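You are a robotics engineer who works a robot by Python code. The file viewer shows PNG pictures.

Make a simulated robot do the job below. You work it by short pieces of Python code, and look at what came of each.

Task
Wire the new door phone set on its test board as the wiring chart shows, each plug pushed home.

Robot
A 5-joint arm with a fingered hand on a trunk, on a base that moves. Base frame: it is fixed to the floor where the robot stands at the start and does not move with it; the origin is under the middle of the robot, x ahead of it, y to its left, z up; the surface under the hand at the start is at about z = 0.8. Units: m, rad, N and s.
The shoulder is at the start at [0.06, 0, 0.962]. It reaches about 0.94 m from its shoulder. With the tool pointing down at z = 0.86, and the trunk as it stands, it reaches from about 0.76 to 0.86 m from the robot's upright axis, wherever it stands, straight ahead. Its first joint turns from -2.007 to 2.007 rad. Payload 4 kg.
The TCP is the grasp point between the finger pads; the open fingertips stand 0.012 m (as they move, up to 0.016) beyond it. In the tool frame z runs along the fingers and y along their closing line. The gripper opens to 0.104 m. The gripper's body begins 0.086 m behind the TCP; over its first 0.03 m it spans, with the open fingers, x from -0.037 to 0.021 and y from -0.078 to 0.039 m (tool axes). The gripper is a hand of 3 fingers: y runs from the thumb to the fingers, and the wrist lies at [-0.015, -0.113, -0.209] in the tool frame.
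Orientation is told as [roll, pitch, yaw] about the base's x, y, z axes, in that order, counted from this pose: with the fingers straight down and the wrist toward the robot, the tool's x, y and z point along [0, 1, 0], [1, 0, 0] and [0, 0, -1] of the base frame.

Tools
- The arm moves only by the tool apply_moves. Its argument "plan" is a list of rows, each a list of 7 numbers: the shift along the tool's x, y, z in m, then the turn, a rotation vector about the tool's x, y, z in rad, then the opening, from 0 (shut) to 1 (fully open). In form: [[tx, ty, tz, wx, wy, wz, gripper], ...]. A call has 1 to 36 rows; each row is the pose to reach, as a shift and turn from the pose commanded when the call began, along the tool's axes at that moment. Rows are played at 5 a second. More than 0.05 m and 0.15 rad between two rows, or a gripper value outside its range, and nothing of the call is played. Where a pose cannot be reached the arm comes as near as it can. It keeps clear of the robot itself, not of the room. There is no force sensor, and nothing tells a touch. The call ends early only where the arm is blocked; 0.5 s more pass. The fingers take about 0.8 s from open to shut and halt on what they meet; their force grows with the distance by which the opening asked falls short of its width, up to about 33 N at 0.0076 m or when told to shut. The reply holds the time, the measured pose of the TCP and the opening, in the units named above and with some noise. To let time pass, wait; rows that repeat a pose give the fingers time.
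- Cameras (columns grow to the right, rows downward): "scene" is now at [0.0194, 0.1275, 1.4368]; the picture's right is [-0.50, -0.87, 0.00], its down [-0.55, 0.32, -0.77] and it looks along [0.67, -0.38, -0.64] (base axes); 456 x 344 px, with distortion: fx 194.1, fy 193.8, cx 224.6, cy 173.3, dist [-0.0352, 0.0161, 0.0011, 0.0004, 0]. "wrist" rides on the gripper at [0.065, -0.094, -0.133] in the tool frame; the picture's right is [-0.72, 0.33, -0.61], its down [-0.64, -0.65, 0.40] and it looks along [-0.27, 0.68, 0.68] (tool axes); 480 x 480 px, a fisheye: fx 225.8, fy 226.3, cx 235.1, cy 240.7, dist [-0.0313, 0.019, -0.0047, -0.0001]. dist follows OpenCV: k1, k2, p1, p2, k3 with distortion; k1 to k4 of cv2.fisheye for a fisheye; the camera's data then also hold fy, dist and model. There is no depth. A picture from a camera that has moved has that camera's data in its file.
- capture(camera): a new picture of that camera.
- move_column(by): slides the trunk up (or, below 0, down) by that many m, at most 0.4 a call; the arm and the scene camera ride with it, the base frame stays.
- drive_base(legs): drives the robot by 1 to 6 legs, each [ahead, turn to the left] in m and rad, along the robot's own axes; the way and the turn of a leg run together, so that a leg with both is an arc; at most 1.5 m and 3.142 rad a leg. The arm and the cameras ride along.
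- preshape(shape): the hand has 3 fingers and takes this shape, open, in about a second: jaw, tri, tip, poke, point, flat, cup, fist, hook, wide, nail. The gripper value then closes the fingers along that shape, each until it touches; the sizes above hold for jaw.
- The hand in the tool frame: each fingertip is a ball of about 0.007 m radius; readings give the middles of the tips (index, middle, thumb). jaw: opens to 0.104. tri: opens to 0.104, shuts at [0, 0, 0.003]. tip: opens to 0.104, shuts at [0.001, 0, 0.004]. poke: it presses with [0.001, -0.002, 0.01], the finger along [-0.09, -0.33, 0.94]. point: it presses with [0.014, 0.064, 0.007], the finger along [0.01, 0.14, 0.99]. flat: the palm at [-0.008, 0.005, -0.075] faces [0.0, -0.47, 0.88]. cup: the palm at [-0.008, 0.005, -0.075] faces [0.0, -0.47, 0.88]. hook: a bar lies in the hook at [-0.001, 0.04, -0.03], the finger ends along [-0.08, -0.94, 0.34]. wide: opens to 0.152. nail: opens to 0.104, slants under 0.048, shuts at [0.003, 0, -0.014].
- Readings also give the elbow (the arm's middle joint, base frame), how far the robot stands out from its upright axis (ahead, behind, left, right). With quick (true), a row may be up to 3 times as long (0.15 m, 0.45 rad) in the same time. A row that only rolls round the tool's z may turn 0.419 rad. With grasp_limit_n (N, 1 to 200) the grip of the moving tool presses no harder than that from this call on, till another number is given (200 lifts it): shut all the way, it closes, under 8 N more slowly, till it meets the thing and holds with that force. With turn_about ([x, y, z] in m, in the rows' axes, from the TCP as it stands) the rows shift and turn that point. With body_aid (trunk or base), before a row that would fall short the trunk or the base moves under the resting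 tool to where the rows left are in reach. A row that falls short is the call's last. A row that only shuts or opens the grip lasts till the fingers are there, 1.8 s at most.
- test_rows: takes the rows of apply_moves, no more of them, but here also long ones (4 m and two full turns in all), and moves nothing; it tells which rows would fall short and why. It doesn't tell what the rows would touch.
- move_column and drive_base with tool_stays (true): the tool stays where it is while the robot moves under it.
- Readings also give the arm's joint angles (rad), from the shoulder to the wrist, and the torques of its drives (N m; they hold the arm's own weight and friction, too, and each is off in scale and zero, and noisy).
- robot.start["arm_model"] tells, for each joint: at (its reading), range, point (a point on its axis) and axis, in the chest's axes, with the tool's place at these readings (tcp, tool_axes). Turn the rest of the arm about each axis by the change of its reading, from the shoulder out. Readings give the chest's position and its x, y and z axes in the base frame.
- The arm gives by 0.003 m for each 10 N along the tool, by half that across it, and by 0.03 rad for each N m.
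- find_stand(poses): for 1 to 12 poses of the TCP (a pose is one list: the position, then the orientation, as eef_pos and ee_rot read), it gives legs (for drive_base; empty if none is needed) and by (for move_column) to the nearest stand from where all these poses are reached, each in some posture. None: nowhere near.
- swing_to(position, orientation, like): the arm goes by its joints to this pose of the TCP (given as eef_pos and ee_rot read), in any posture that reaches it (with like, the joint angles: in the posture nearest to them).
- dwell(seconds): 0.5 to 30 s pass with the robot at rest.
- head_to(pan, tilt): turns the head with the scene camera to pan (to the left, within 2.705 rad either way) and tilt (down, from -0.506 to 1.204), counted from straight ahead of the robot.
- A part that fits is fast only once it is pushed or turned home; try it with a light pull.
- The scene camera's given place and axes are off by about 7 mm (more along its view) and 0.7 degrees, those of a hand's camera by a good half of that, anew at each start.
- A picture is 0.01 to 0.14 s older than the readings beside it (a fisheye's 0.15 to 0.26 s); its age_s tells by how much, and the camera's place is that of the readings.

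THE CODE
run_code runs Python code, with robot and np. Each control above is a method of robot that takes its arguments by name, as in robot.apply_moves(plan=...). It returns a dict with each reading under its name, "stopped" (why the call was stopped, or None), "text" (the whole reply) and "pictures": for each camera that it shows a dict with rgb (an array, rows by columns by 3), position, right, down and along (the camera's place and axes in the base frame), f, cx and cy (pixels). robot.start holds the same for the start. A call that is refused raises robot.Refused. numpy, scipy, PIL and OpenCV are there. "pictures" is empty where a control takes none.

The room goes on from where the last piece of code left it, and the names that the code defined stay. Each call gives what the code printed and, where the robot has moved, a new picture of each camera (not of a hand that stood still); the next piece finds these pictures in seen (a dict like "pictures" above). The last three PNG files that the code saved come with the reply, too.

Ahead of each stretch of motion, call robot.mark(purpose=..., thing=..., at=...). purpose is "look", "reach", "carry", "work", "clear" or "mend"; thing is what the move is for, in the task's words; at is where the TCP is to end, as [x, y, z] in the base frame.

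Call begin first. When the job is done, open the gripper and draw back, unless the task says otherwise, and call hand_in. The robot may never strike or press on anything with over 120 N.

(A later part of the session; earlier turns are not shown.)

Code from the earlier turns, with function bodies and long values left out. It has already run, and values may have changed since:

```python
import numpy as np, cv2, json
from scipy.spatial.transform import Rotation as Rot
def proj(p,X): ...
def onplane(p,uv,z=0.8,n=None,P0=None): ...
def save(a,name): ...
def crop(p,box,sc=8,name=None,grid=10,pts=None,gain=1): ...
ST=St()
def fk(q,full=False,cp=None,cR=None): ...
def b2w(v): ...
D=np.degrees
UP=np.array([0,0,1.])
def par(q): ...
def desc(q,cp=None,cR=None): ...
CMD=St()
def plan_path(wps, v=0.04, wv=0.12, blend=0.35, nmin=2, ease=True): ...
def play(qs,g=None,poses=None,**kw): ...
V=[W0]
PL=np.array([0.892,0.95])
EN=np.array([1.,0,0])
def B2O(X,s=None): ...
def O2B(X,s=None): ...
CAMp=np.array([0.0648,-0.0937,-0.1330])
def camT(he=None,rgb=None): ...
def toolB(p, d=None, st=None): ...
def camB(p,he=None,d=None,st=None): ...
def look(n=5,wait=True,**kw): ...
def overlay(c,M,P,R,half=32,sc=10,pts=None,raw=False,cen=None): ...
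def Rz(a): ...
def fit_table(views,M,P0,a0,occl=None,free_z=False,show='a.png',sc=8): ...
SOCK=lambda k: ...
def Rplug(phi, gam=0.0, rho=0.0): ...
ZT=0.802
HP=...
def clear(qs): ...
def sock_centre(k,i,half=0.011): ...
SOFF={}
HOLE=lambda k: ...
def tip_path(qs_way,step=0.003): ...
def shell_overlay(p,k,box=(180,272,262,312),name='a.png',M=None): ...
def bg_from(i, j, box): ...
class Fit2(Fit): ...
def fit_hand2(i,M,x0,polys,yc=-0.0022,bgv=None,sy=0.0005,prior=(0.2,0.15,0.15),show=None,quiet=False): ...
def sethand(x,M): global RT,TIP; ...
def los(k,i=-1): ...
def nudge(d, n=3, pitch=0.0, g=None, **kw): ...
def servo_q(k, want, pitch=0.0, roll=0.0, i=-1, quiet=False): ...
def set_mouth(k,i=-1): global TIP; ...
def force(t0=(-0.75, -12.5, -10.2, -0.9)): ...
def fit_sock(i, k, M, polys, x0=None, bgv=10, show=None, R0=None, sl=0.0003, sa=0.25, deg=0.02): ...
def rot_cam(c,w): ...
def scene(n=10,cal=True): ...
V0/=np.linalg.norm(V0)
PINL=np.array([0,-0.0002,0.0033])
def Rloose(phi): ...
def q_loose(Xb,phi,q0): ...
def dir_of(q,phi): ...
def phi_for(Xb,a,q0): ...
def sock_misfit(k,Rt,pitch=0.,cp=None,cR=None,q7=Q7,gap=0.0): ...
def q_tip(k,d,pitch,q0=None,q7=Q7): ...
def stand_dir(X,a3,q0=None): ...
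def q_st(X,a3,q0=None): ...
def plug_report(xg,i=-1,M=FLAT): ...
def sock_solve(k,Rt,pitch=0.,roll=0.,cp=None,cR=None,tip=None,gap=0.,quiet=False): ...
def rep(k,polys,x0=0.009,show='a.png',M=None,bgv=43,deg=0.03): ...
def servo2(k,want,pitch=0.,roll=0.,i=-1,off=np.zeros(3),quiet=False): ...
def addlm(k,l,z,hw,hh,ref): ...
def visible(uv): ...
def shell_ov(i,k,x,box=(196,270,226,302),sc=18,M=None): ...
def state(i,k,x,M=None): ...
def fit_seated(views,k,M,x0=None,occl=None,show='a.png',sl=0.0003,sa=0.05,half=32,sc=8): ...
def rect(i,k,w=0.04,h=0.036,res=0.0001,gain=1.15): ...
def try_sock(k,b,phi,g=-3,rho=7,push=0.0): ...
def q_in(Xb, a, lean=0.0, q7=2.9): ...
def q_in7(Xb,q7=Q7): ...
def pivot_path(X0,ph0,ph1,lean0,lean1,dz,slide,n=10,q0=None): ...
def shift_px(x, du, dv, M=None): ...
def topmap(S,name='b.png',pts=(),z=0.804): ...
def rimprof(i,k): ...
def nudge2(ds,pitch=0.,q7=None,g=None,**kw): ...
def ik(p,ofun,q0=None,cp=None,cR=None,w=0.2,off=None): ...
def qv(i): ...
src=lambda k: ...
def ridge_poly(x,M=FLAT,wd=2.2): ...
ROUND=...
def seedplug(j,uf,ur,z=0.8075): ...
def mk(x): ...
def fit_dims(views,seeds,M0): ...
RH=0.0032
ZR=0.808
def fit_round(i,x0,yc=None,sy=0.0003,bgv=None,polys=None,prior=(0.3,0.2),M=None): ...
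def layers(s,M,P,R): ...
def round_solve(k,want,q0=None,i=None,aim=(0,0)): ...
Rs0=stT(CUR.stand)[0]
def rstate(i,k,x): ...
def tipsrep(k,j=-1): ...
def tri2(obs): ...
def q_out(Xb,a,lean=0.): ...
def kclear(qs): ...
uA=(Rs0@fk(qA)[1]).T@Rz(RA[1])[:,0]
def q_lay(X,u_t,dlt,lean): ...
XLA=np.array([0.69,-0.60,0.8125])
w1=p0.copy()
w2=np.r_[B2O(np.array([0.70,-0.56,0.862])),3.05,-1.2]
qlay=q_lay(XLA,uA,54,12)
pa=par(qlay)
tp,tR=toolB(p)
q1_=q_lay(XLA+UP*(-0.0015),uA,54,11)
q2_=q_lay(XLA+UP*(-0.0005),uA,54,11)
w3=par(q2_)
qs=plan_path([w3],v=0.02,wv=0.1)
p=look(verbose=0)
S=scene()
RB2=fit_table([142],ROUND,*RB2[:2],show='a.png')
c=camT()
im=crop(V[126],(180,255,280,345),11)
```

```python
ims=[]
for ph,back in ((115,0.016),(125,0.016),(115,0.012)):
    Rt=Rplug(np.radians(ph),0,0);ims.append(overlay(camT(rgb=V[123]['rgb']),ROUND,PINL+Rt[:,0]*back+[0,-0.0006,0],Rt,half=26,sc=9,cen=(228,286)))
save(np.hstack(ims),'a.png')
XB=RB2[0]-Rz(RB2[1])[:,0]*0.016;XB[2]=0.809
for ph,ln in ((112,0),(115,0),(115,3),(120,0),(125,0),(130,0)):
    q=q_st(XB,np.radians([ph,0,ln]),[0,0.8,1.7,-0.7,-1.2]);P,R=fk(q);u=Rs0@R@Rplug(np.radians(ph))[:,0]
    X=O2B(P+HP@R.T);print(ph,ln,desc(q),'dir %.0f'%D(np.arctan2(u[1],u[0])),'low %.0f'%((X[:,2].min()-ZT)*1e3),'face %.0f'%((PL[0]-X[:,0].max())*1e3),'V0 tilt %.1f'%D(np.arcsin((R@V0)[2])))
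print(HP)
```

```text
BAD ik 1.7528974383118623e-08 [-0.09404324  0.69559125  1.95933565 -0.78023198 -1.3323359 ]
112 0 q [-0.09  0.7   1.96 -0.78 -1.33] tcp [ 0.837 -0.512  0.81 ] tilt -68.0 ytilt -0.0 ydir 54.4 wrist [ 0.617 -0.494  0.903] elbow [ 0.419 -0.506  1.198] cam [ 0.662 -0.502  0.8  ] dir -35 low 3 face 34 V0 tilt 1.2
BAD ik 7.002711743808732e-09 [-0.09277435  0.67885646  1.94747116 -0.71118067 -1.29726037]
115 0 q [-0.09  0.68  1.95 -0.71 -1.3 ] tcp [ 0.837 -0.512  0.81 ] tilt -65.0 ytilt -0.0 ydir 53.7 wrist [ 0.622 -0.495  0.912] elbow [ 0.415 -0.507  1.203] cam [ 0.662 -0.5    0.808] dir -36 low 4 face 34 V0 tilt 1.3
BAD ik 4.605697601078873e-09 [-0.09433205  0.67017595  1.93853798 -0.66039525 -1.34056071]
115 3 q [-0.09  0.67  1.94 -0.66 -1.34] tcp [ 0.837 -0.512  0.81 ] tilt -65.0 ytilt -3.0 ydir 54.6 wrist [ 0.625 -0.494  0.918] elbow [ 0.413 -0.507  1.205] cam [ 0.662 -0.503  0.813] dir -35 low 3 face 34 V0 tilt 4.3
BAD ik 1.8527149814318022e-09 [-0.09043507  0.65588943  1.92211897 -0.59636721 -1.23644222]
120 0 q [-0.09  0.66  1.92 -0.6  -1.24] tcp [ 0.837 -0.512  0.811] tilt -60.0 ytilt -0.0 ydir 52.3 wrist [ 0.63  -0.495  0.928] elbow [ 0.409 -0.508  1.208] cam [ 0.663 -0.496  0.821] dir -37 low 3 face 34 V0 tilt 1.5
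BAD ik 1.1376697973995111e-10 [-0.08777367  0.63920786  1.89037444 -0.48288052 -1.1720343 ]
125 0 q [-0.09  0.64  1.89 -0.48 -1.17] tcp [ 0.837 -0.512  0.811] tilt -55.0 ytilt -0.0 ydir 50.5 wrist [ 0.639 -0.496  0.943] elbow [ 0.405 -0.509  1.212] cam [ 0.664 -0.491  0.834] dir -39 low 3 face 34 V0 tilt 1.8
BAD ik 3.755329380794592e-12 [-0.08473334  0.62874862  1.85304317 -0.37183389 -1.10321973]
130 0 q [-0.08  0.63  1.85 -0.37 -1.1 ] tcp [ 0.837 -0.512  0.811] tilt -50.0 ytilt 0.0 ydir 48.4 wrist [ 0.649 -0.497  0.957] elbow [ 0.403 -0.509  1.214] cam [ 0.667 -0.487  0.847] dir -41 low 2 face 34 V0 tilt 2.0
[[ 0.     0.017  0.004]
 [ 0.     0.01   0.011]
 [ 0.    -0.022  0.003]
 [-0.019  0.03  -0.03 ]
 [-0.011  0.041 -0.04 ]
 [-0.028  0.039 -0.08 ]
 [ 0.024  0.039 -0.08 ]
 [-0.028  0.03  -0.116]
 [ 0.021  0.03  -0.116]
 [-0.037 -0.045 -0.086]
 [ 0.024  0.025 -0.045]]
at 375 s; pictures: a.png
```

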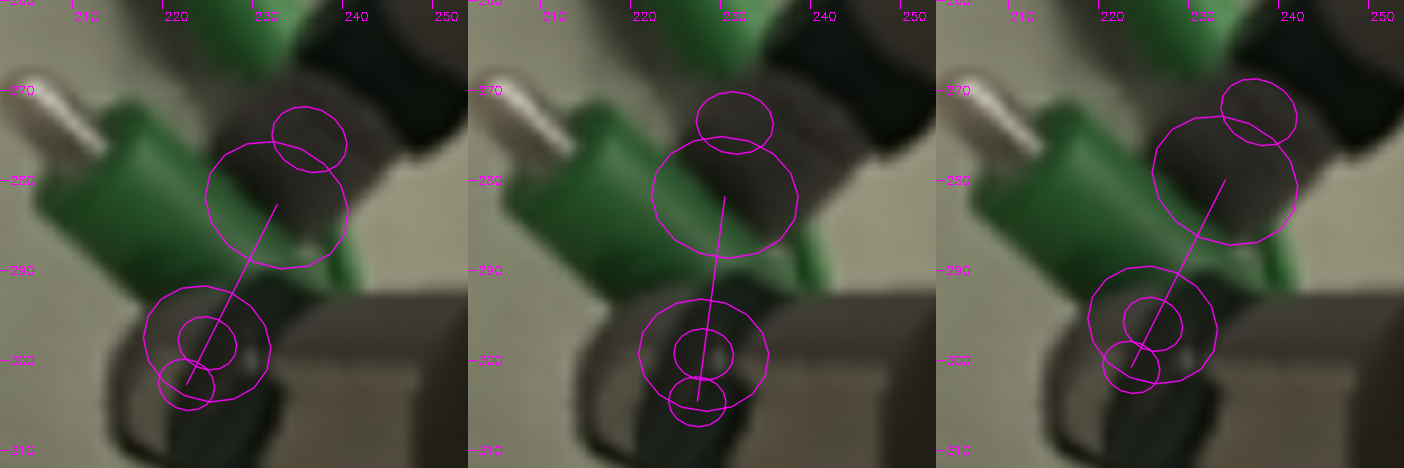

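```python
import inspect
import linecache
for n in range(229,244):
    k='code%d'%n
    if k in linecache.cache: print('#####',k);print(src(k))
S=scene();topmap(S,'b.png');save(np.asarray(V[142]['rgb']),'a.png')
```

```text
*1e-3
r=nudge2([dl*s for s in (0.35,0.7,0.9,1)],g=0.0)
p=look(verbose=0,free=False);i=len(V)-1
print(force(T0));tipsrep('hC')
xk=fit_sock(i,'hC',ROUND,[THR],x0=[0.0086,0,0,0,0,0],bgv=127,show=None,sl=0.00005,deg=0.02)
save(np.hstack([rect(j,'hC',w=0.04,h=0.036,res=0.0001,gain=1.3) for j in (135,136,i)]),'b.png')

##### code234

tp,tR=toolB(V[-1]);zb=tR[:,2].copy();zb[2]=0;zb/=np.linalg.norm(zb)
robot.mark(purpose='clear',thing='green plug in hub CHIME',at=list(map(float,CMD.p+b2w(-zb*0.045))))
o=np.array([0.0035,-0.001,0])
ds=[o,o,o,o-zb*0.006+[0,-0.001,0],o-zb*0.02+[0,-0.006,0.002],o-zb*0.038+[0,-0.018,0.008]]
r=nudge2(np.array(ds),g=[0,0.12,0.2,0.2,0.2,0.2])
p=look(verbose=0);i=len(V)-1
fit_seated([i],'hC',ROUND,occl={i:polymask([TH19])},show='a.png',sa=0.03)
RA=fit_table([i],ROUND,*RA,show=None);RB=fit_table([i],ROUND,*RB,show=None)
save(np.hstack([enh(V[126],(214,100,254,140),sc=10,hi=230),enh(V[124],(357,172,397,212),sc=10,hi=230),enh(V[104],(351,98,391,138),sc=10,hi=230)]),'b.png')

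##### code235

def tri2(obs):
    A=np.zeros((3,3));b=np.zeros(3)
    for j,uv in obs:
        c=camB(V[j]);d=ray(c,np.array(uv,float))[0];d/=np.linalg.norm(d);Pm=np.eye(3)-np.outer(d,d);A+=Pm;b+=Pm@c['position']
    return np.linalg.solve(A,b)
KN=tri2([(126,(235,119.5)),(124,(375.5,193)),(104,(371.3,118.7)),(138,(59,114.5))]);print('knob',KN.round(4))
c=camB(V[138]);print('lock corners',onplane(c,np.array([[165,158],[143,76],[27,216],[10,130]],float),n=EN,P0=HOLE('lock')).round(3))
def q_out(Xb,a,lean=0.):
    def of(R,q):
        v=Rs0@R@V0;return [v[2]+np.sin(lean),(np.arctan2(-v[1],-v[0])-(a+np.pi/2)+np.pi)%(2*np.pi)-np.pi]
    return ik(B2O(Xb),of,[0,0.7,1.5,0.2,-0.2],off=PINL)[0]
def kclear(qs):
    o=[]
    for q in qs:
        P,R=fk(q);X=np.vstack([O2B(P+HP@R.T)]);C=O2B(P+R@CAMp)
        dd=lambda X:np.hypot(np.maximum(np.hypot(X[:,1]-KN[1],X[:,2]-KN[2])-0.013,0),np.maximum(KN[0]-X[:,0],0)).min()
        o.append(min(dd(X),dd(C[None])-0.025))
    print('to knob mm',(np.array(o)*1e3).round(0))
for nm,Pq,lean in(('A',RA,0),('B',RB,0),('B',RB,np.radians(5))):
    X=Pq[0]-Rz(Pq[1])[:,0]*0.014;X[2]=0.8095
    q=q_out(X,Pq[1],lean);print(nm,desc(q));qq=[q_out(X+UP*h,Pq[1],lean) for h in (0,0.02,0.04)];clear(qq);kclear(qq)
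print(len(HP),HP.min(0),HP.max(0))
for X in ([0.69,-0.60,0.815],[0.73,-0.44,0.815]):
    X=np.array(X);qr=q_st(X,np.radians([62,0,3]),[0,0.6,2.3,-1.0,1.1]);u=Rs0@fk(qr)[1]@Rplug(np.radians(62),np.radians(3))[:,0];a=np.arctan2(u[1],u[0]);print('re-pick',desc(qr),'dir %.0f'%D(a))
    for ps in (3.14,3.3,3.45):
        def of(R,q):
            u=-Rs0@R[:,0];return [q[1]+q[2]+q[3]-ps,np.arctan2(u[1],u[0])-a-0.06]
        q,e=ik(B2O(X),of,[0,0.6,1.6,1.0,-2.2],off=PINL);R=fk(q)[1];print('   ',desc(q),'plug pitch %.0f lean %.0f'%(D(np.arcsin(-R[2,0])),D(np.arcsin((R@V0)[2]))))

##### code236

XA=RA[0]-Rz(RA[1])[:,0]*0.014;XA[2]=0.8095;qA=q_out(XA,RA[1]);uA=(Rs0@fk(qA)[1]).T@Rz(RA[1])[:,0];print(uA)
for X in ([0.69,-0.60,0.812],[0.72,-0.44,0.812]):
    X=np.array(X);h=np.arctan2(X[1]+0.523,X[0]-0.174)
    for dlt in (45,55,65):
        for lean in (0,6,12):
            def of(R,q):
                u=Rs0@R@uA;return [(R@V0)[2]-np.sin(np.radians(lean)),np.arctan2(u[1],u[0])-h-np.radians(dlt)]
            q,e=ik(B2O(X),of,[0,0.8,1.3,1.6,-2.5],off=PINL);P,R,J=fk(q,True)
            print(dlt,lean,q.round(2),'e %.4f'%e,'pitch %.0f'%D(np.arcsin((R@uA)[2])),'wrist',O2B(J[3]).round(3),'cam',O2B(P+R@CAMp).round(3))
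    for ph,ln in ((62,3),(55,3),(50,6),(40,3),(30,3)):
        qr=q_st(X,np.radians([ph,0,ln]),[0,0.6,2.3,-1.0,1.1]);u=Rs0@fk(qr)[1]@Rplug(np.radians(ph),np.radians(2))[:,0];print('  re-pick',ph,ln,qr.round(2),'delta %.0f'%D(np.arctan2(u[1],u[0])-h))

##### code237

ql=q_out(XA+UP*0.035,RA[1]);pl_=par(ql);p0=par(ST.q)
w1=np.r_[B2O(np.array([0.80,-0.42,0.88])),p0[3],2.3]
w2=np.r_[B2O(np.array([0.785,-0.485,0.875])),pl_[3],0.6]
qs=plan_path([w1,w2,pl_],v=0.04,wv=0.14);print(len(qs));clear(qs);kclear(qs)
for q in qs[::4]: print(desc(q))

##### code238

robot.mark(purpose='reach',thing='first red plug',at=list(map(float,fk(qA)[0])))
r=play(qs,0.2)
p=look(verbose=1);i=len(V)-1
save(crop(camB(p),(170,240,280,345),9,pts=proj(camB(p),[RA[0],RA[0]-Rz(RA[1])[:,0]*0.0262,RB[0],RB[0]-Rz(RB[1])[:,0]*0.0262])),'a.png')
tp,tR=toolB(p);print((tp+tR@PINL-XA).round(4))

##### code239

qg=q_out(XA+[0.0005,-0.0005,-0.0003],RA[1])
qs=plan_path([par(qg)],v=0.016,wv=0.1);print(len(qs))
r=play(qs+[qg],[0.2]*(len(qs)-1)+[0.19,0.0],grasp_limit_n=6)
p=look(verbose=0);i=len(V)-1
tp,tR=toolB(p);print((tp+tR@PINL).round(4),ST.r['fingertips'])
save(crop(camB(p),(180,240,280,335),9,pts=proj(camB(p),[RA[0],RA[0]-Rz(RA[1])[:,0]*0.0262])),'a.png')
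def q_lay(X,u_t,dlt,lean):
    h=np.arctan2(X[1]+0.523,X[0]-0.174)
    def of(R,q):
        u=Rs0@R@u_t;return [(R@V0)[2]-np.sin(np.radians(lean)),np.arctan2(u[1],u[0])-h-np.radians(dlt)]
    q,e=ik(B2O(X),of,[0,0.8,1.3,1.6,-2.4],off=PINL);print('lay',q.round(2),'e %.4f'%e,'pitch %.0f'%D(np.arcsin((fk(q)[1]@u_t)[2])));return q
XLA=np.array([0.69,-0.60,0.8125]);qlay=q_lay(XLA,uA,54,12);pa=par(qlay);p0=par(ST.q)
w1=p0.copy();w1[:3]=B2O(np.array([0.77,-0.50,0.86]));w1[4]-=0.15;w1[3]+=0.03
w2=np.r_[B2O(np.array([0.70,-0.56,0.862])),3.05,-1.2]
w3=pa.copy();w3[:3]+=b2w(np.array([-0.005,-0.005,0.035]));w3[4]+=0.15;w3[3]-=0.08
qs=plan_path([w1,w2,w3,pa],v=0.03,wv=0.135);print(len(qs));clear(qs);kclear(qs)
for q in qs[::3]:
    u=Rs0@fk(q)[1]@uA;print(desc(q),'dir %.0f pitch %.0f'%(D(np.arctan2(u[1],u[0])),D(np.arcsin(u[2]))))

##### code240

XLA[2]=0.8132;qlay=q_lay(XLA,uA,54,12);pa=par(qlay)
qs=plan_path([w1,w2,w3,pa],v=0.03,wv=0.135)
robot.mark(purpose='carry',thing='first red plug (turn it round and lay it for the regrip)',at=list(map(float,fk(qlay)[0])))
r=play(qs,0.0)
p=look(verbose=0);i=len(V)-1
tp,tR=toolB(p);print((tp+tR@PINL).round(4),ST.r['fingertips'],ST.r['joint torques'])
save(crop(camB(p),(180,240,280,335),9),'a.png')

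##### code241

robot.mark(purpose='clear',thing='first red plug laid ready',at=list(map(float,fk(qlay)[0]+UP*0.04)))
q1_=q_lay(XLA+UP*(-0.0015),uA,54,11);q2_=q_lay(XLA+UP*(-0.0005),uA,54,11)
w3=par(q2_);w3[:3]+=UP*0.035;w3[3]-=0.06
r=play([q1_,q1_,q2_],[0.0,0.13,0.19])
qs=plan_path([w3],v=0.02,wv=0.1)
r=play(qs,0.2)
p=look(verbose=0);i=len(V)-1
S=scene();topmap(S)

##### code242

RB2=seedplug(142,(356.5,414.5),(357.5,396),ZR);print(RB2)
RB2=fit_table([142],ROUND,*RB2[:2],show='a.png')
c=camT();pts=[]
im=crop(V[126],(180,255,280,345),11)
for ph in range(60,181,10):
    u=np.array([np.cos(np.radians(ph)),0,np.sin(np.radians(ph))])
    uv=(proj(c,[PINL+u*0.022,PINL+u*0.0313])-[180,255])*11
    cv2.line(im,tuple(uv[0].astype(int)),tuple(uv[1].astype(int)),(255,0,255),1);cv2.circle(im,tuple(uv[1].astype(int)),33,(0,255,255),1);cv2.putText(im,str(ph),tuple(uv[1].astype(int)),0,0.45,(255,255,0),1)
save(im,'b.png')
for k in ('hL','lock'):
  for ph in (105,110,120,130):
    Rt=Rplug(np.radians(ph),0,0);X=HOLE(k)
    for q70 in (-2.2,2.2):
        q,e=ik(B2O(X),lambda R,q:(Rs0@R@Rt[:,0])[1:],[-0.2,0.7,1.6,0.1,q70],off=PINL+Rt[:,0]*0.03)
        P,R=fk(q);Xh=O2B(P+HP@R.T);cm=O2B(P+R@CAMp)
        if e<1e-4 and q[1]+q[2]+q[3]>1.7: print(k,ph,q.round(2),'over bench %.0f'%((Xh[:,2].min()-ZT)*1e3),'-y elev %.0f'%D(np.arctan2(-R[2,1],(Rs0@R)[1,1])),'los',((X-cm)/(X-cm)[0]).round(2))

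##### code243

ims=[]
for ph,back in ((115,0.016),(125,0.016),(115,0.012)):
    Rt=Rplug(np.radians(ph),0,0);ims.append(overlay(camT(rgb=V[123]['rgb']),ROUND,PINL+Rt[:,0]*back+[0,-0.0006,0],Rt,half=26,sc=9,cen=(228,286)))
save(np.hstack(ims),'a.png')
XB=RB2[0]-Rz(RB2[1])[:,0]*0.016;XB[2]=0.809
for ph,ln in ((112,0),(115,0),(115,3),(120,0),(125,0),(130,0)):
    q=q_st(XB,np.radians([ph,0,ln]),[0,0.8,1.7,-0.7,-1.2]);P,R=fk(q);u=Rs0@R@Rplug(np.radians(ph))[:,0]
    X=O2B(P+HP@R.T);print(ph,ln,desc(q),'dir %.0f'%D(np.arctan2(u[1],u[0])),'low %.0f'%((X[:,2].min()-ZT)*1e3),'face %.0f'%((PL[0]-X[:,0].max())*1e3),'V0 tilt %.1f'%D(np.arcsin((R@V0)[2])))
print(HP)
at 375 s; pictures: b.png, a.png
```

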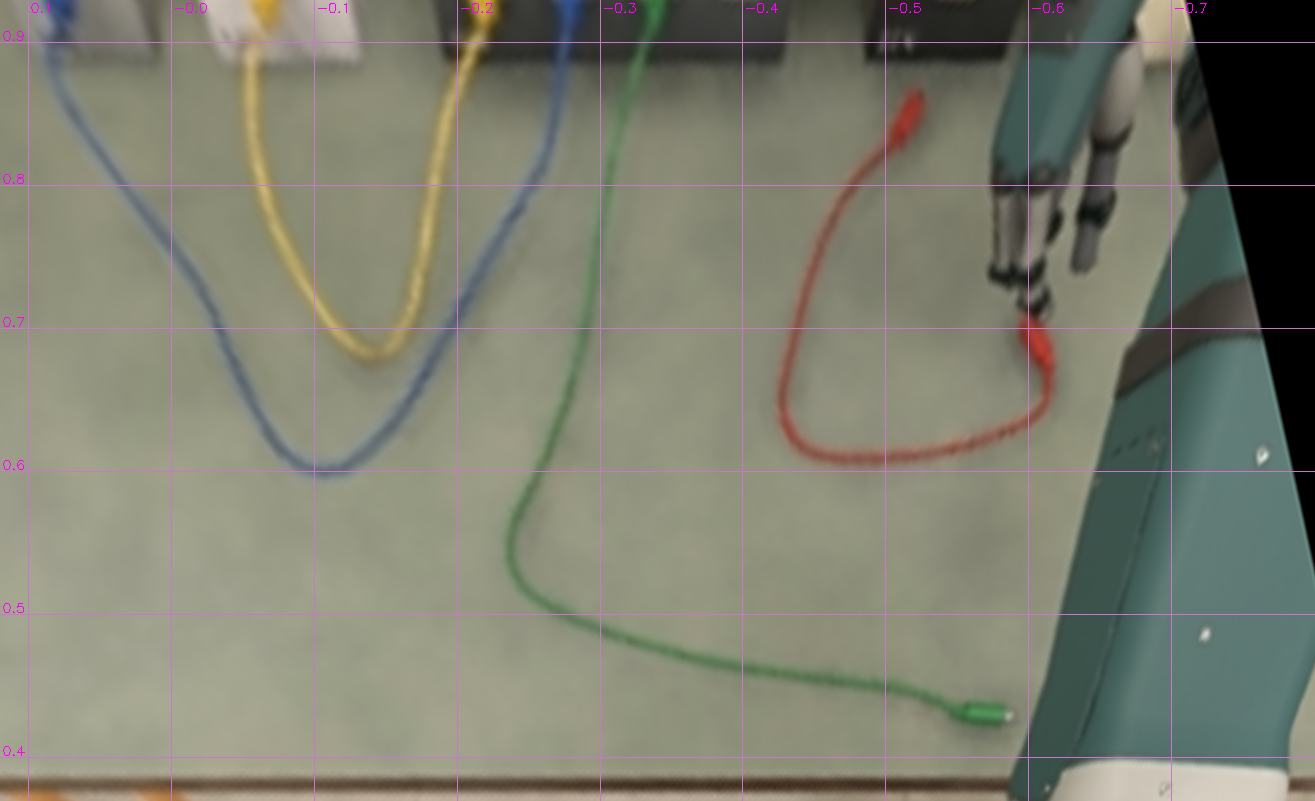

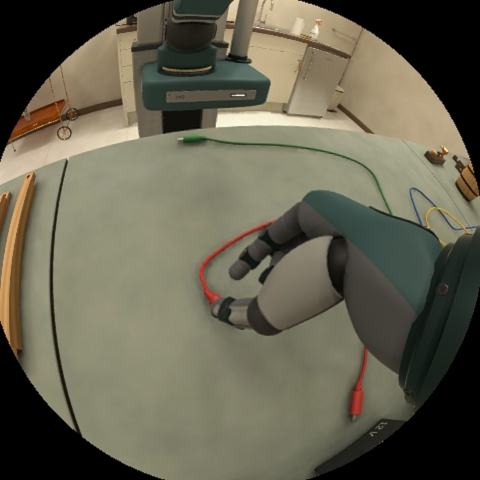

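```python
P,R=fk(ST.q);cm=O2B(P+R@CAMp);uv=proj(S,[cm,cm+[0,0.025,0],cm+[0,-0.025,0]]);print(cm,uv)
u0=uv[0].astype(int)
save(crop(S,(max(0,u0[0]-80),u0[1]-60,min(455,u0[0]+50),u0[1]+60),7,pts=uv,gain=1.4),'a.png')
ims=[]
for back in (0.016,0.020):
    row=[]
    for ph in (120,125,130,137):
        Rt=Rplug(np.radians(ph),0,0);row.append(overlay(camT(rgb=V[126]['rgb']*1.3),ROUND,PINL+Rt[:,0]*back+[0,-0.0006,0],Rt,half=22,sc=8,cen=(228,292)))
    ims.append(np.hstack(row))
save(np.vstack(ims),'b.png')
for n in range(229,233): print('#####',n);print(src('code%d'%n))
print(RH)
```

```text
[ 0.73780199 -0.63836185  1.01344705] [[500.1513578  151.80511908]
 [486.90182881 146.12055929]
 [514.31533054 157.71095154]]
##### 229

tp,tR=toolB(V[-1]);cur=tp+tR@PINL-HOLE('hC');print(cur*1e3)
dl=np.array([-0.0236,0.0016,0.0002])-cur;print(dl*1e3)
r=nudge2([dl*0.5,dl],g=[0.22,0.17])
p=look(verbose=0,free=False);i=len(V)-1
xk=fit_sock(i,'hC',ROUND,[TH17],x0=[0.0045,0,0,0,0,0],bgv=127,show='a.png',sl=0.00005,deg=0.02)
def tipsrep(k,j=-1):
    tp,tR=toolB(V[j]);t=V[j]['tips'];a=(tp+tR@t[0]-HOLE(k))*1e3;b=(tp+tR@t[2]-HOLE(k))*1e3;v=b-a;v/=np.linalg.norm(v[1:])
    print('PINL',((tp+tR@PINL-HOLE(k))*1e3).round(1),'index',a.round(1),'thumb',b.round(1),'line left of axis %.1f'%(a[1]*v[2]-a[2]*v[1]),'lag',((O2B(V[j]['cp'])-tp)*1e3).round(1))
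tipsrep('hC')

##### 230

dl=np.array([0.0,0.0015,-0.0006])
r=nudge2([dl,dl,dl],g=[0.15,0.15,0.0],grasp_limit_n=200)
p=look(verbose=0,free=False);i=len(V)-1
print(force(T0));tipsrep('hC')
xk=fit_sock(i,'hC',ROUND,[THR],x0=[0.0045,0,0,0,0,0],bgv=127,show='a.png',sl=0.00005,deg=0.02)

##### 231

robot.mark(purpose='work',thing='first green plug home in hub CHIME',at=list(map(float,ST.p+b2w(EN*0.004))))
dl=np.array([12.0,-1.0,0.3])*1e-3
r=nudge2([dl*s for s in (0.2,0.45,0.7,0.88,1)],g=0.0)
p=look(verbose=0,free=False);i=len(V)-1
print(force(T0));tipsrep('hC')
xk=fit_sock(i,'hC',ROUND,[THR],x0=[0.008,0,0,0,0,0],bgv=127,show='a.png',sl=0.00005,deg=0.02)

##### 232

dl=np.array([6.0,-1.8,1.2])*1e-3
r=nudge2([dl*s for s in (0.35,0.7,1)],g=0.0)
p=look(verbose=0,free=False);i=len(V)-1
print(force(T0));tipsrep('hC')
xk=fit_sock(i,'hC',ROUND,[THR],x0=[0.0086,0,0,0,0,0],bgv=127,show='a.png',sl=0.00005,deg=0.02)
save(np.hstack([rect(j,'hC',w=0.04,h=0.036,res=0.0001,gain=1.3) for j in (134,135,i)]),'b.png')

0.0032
at 375 s; pictures: a.png, b.png
```

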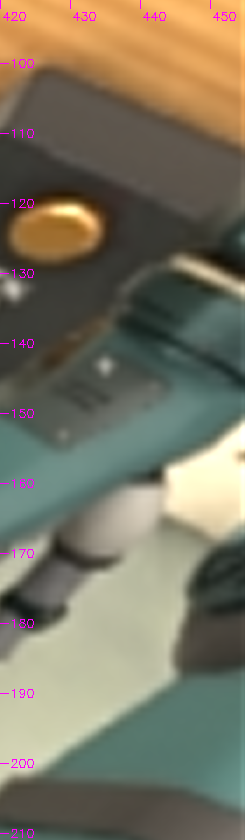

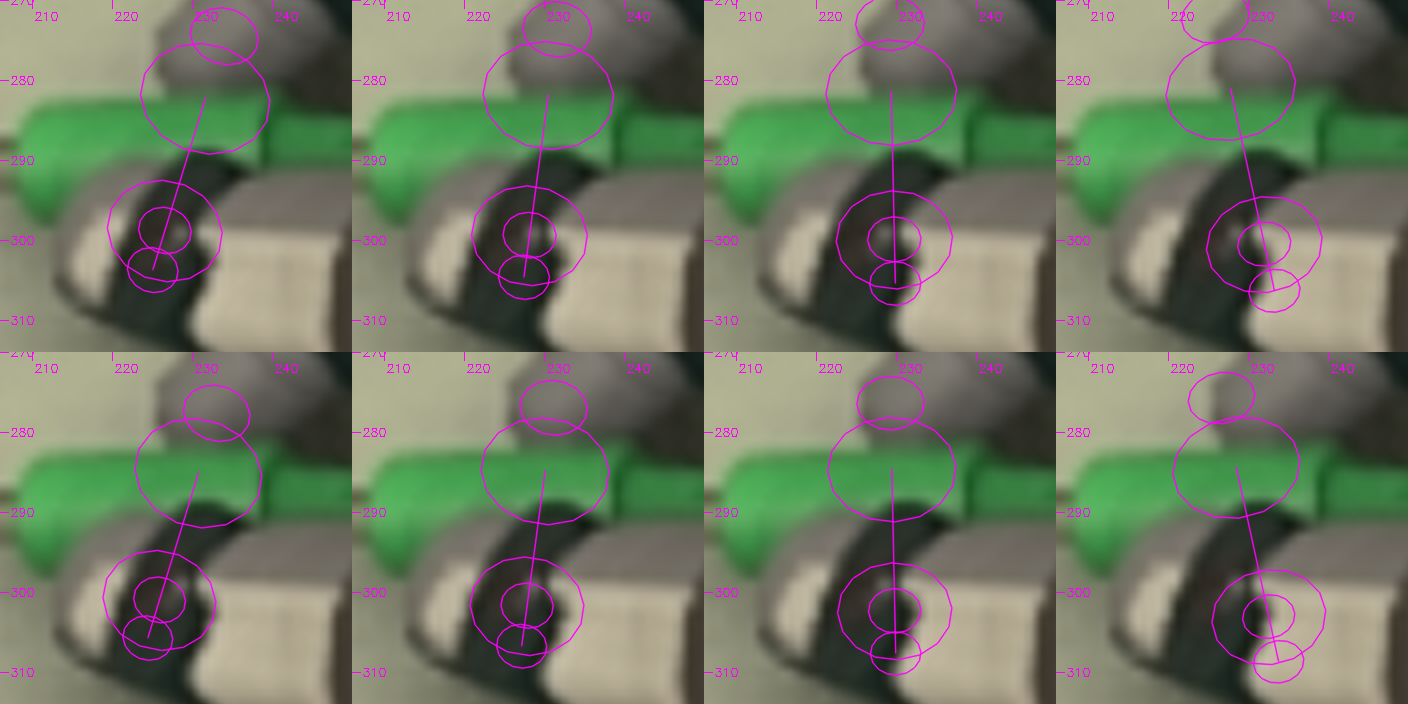

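```python
print(RB2)
XB=RB2[0]-Rz(RB2[1])[:,0]*0.014;XB[2]=0.8095
for ph,ln in ((134,2),(138,2),(138,4),(142,3),(146,3)):
    q=q_st(XB,np.radians([ph,0,ln]),[0,0.8,1.7,-0.7,-1.0]);P,R=fk(q);u=Rs0@R@Rplug(np.radians(ph))[:,0]
    X=O2B(P+HP@R.T);print(ph,ln,desc(q),'dir %.0f'%D(np.arctan2(u[1],u[0])),'low %.0f'%((X[:,2].min()-ZT)*1e3),'face %.0f'%((PL[0]-X[:,0].max())*1e3),'V0 tilt %.1f'%D(np.arcsin((R@V0)[2])),'psum %.2f'%par(q)[3])
    kclear([q])
print(desc(ST.q),par(ST.q))
print(V[140]['tips'],V[142]['tips'])
```

```text
(array([ 0.85725447, -0.51962153,  0.808     ]), np.float64(-0.5257379755050658))
BAD ik 2.124761921962204e-09 [-0.08171441  0.62707658  1.79840559 -0.24146425 -1.07385508]
134 2 q [-0.08  0.63  1.8  -0.24 -1.07] tcp [ 0.839 -0.513  0.812] tilt -46.0 ytilt -2.0 ydir 47.4 wrist [ 0.663 -0.497  0.972] elbow [ 0.402 -0.51   1.215] cam [ 0.673 -0.485  0.861] dir -42 low 2 face 30 V0 tilt 4.1 psum 2.18
to knob mm [74.]
BAD ik 1.2792824577445572e-08 [-0.07871037  0.62812531  1.76046686 -0.15641973 -1.01101672]
138 2 q [-0.08  0.63  1.76 -0.16 -1.01] tcp [ 0.839 -0.513  0.812] tilt -42.0 ytilt -2.0 ydir 45.2 wrist [ 0.672 -0.499  0.981] elbow [ 0.403 -0.511  1.215] cam [ 0.677 -0.481  0.871] dir -44 low 1 face 27 V0 tilt 4.3 psum 2.23
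to knob mm [71.]
BAD ik 7.105427357601002e-15 [-0.08018962  0.62996105  1.74365608 -0.11598331 -1.04157784]
138 4 q [-0.08  0.63  1.74 -0.12 -1.04] tcp [ 0.839 -0.513  0.812] tilt -42.0 ytilt -4.0 ydir 46.4 wrist [ 0.676 -0.498  0.985] elbow [ 0.403 -0.51   1.214] cam [ 0.678 -0.483  0.874] dir -43 low 1 face 27 V0 tilt 6.3 psum 2.26
to knob mm [73.]
BAD ik 3.785860513971784e-14 [-0.07609515  0.63404549  1.71109678 -0.05349306 -0.95856721]
142 3 q [-0.08  0.63  1.71 -0.05 -0.96] tcp [ 0.84  -0.513  0.812] tilt -38.0 ytilt -3.0 ydir 43.3 wrist [ 0.683 -0.499  0.992] elbow [ 0.404 -0.511  1.213] cam [ 0.682 -0.478  0.882] dir -46 low 1 face 24 V0 tilt 5.4 psum 2.29
to knob mm [67.]
BAD ik 2.6623148130511254e-13 [-0.07230751  0.64194872  1.66896329  0.02517318 -0.88558996]
146 3 q [-0.07  0.64  1.67  0.03 -0.89] tcp [ 0.84  -0.513  0.812] tilt -34.0 ytilt -3.0 ydir 40.5 wrist [ 0.693 -0.501  1.   ] elbow [ 0.406 -0.512  1.211] cam [ 0.688 -0.474  0.891] dir -49 low 1 face 21 V0 tilt 5.6 psum 2.34
to knob mm [59.]
q [ 0.04  0.94  0.97  1.85 -2.27] tcp [ 0.683 -0.598  0.85 ] tilt 27.0 ytilt -11.0 ydir 137.0 wrist [ 0.814 -0.571  1.048] elbow [ 0.468 -0.544  1.132] cam [ 0.732 -0.639  1.014] [ 0.87449807 -0.24355982  0.8503797   3.763      -2.269     ]
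[[ 0.0007  0.0104  0.0043]
 [-0.0087 -0.0031 -0.056 ]
 [ 0.0006 -0.0122  0.0024]] [[ 0.0005  0.0178  0.0044]
 [-0.0084 -0.0047 -0.0469]
 [ 0.0003 -0.0178  0.003 ]]
at 375 s; pictures: none, as the robot has not moved
```

```python
def q_st2(Xb,ang3,q0,off=PINL):
    w=Rplug(*ang3)[:,2]
    q,e=ik(B2O(Xb),lambda R,q:(R@w)[:2],q0,off=off)
    if e>3e-4: print('BAD ik',e,q)
    return q
AB=np.radians([135,0,1]);qB=q_st2(XB,AB,[0,0.8,1.7,-0.7,-1.0]);print(desc(qB))
qlB=q_st2(XB+np.array([-0.018,0.004,0.03]),AB,qB);pl_=par(qlB);p0=par(ST.q)
w1=np.r_[B2O(np.array([0.73,-0.575,0.872])),3.2,-1.75]
w2=np.r_[B2O(np.array([0.80,-0.52,0.86])),2.35,-1.12]
qs=plan_path([w1,w2,pl_],v=0.035,wv=0.135);print(len(qs));clear(qs);kclear(qs)
for q in qs[::2]: print(desc(q))
Rs_=[CMD.R]+[fk(q)[1] for q in qs];print(np.round([np.linalg.norm(Rot.from_matrix(a.T@b).as_rotvec()) for a,b in zip(Rs_[:-1],Rs_[1:])],3))
```

```text
q [-0.08  0.63  1.8  -0.24 -1.04] tcp [ 0.839 -0.513  0.812] tilt -45.0 ytilt -1.0 ydir 46.4 wrist [ 0.663 -0.498  0.972] elbow [ 0.402 -0.51   1.215] cam [ 0.674 -0.484  0.862]
16
over bench mm [38. 41. 45. 48. 51. 52. 52. 52. 51. 50. 49. 48. 47. 44. 36. 32.] to face mm [ 18.  29.  41.  54.  67.  80.  95. 109. 112. 102.  93.  83.  74.  65.
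  54.  48.]
to knob mm [119. 117. 116. 116. 118. 119. 120. 119. 108.  99.  90.  82.  75.  69.
  66.  65.]
q [ 0.04  0.92  0.99  1.8  -2.22] tcp [ 0.689 -0.596  0.852] tilt 26.3 ytilt -14.2 ydir 134.9 wrist [ 0.81  -0.568  1.056] elbow [ 0.464 -0.543  1.139] cam [ 0.728 -0.635  1.019]
q [ 0.02  0.8   1.13  1.58 -2.03] tcp [ 0.703 -0.588  0.86 ] tilt 20.9 ytilt -25.7 ydir 124.5 wrist [ 0.787 -0.554  1.081] elbow [ 0.443 -0.536  1.171] cam [ 0.704 -0.613  1.034]
q [ 0.    0.7   1.26  1.35 -1.85] tcp [ 0.718 -0.579  0.867] tilt 10.8 ytilt -33.9 ydir 110.1 wrist [ 0.762 -0.543  1.099] elbow [ 0.42  -0.53   1.198] cam [ 0.681 -0.591  1.038]
q [-0.01  0.6   1.4   1.09 -1.67] tcp [ 0.734 -0.568  0.869] tilt -3.6 ytilt -37.2 ydir 92.7 wrist [ 0.734 -0.531  1.105] elbow [ 0.397 -0.525  1.22 ] cam [ 0.661 -0.568  1.029]
q [-0.03  0.53  1.54  0.8  -1.51] tcp [ 0.752 -0.555  0.867] tilt -18.9 ytilt -34.5 ydir 75.3 wrist [ 0.706 -0.52   1.099] elbow [ 0.377 -0.521  1.236] cam [ 0.647 -0.546  1.007]
q [-0.05  0.48  1.68  0.5  -1.34] tcp [ 0.771 -0.541  0.864] tilt -30.9 ytilt -26.5 ydir 61.5 wrist [ 0.679 -0.511  1.083] elbow [ 0.362 -0.518  1.246] cam [ 0.639 -0.524  0.978]
q [-0.07  0.46  1.79  0.18 -1.18] tcp [ 0.79  -0.526  0.86 ] tilt -38.7 ytilt -15.0 ydir 52.0 wrist [ 0.656 -0.504  1.056] elbow [ 0.357 -0.515  1.25 ] cam [ 0.638 -0.503  0.945]
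q [-0.08  0.51  1.86 -0.14 -1.06] tcp [ 0.815 -0.512  0.847] tilt -43.9 ytilt -3.4 ydir 47.3 wrist [ 0.645 -0.497  1.014] elbow [ 0.37  -0.511  1.24 ] cam [ 0.651 -0.484  0.903]
[0.066 0.132 0.132 0.132 0.132 0.132 0.132 0.132 0.132 0.132 0.132 0.132
 0.132 0.132 0.099 0.046]
at 375 s; pictures: none, as the robot has not moved
```

```python
robot.mark(purpose='reach',thing='second red plug',at=list(map(float,fk(qB)[0])))
r=play(qs,0.22)
p=look(verbose=1);i=len(V)-1
save(crop(camB(p),(170,240,280,360),8,pts=proj(camB(p),[RB2[0],RB2[0]-Rz(RB2[1])[:,0]*0.0262])),'a.png')
tp,tR=toolB(p);print((tp+tR@PINL-XB).round(4),'lag',((O2B(p['cp'])-tp)*1e3).round(1))
```

```text
t 378.9 tcp(b) [ 0.8231 -0.5056  0.8405]  meas-cmd mm [ 1.9  2.9 -1.3] mrad [4. 0. 3.] w 0.0210 chest z 0.9618
he [-2.8 -1.1  2.5  0.9  4.7  3.2  1.9  1.2  1.6 -0.5] +- [0.2 0.2 0.4 0.5 0.4 0.5] planes [0.8886 0.947 ] [0.5 0.6] sock z 0.8502 stand 1 [ 0.7  0.2 11.9]
 v 143 11 rms 0.11 d [ 0.1  0.4 -0.2 -1.9  1.9 -0.5]
[-0.0171  0.0059  0.0286] lag [-0.9 -1.9  1.4]
at 379 s; pictures: scene, wrist, a.png
```

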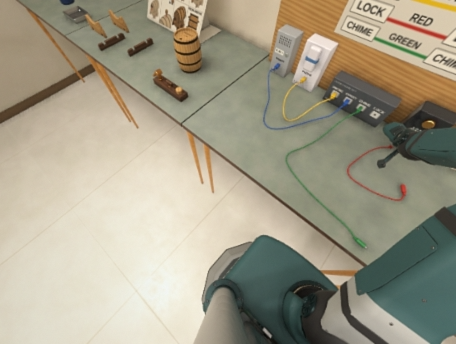

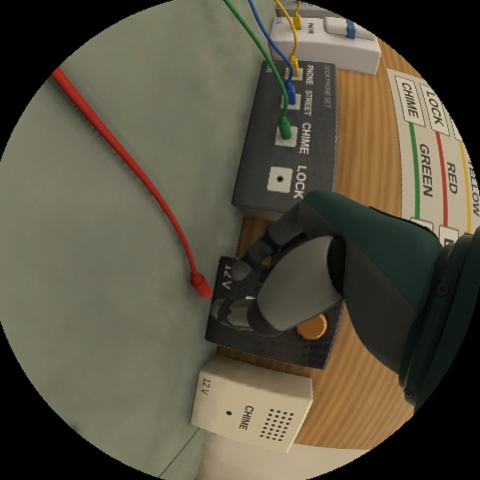

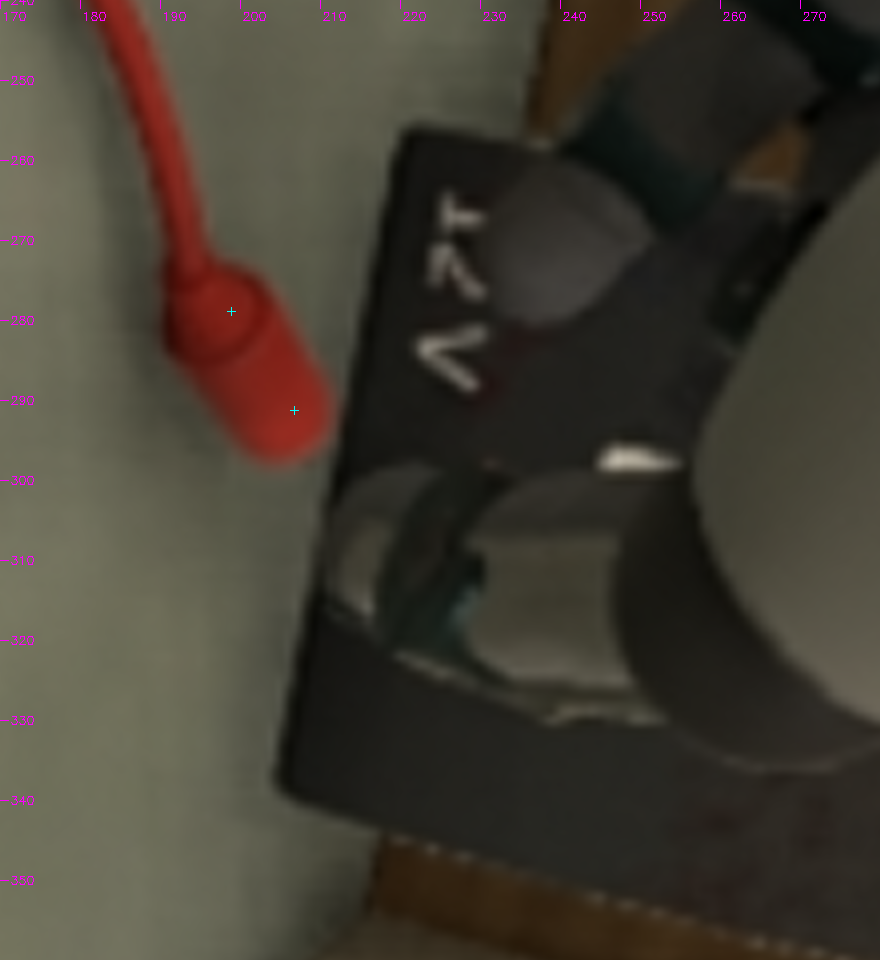

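```python
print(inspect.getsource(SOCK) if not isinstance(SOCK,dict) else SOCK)
RB3=fit_table([143],ROUND,*RB2,show=None)
RB3=fit_table([142,143],ROUND,*RB3,show='a.png',free_z=True)
c=camB(V[143]);h=onplane(c,np.array([[228.7,412.5]]),n=EN,P0=SOCK('chime'))[0];print('chime hole',h,SOCK('chime'),'hL',HOLE('hL'),'lock',HOLE('lock'))
SOFF['chime']=h-SOCK('chime')
save(np.hstack([rect(143,'chime',w=0.06,h=0.05,res=0.00015),rect(143,'hL',w=0.06,h=0.05,res=0.00015)]),'b.png')
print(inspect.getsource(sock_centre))
```

```text
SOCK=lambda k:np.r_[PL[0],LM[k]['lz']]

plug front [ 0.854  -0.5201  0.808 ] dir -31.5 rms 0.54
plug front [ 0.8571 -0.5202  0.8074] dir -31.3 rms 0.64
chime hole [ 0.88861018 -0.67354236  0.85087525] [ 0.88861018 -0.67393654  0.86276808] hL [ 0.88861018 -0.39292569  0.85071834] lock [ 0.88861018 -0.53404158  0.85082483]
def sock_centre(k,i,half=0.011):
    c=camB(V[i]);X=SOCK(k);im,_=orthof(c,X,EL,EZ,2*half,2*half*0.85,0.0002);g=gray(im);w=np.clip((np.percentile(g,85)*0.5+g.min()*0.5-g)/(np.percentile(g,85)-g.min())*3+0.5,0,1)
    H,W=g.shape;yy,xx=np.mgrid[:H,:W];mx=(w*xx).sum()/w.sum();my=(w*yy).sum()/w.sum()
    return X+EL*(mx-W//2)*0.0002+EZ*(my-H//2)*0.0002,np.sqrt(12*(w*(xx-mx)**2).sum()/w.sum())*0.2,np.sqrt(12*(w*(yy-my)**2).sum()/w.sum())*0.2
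at 379 s; pictures: a.png, b.png
```

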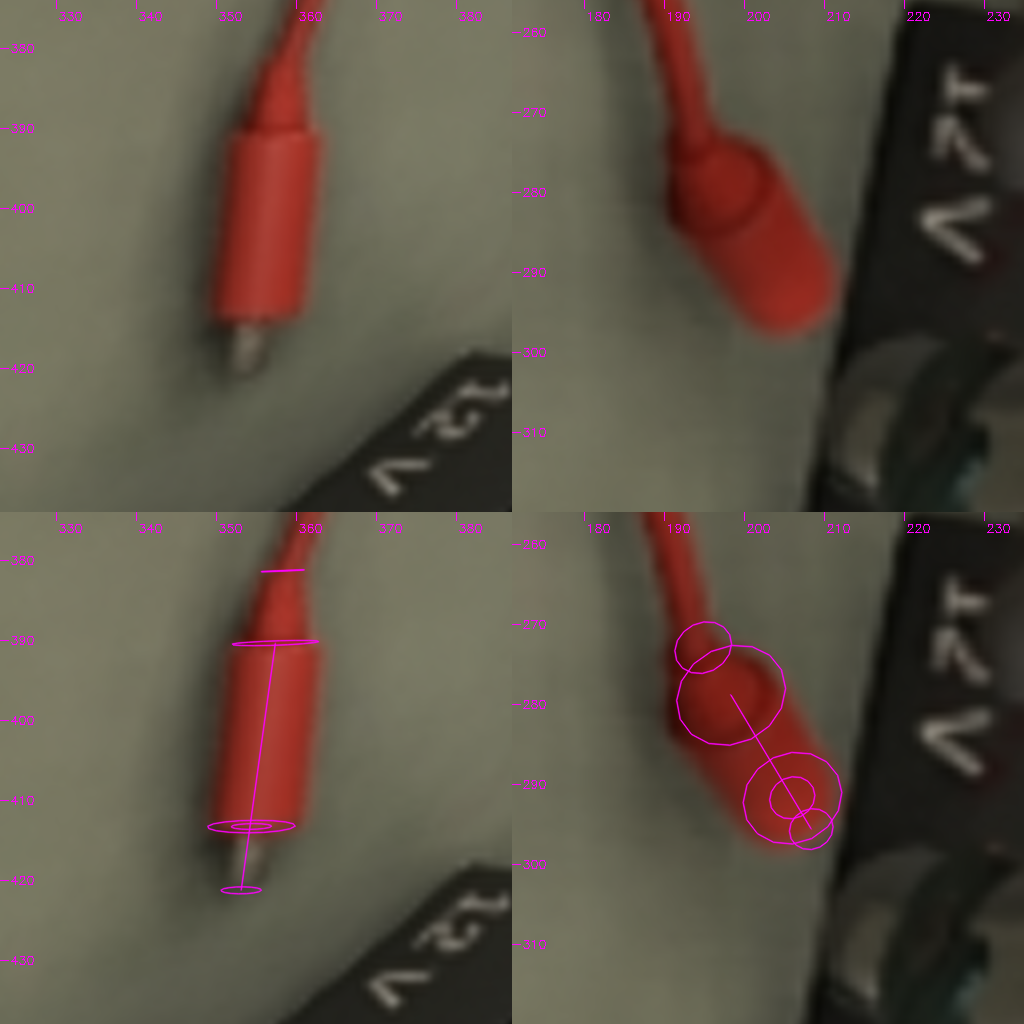

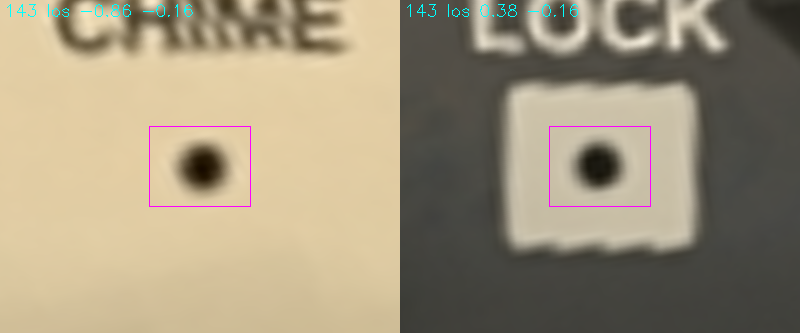

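```python
RB3=(np.array([0.8565,-0.5201,0.8072]),np.radians(-31.3))
XB=RB3[0]-Rz(RB3[1])[:,0]*0.014;XB[2]=0.8092
qg=q_st2(XB+[0.0005,-0.0012,-0.0003],AB,qB)
wm=par(qg);wm[:3]+=b2w(np.array([-0.004,0.001,0.014]))
qs=plan_path([wm,par(qg)],v=0.015,wv=0.1);print(len(qs));clear(qs)
r=play(qs+[qg],[0.22]*(len(qs)-1)+[0.2,0.0],grasp_limit_n=6)
p=look(verbose=0);i=len(V)-1
tp,tR=toolB(p);print((tp+tR@PINL).round(4),XB.round(4),ST.r['fingertips'])
uu=Rplug(np.radians(135));save(overlay(camT(rgb=p['rgb']*1.6),ROUND,PINL+uu[:,0]*0.014+[0,-0.0006,0],uu,half=30,sc=9,raw=True,cen=(228,286)),'a.png')
```

```text
4
over bench mm [27. 16.  6.  1.] to face mm [44. 35. 31. 30.]
t 381.1 tcp(b) [ 0.8396 -0.5114  0.8128]  meas-cmd mm [0.5 2.8 1.6] mrad [ 5. -4.  2.] w 0.0029 chest z 0.9619
[ 0.8464 -0.5133  0.8094] [ 0.8445 -0.5128  0.8092] [[0.0007, 0.0118, 0.0042], [-0.0082, -0.0031, -0.0506], [-0.0001, -0.0116, 0.0028]]
at 382 s; pictures: scene, wrist, a.png
```

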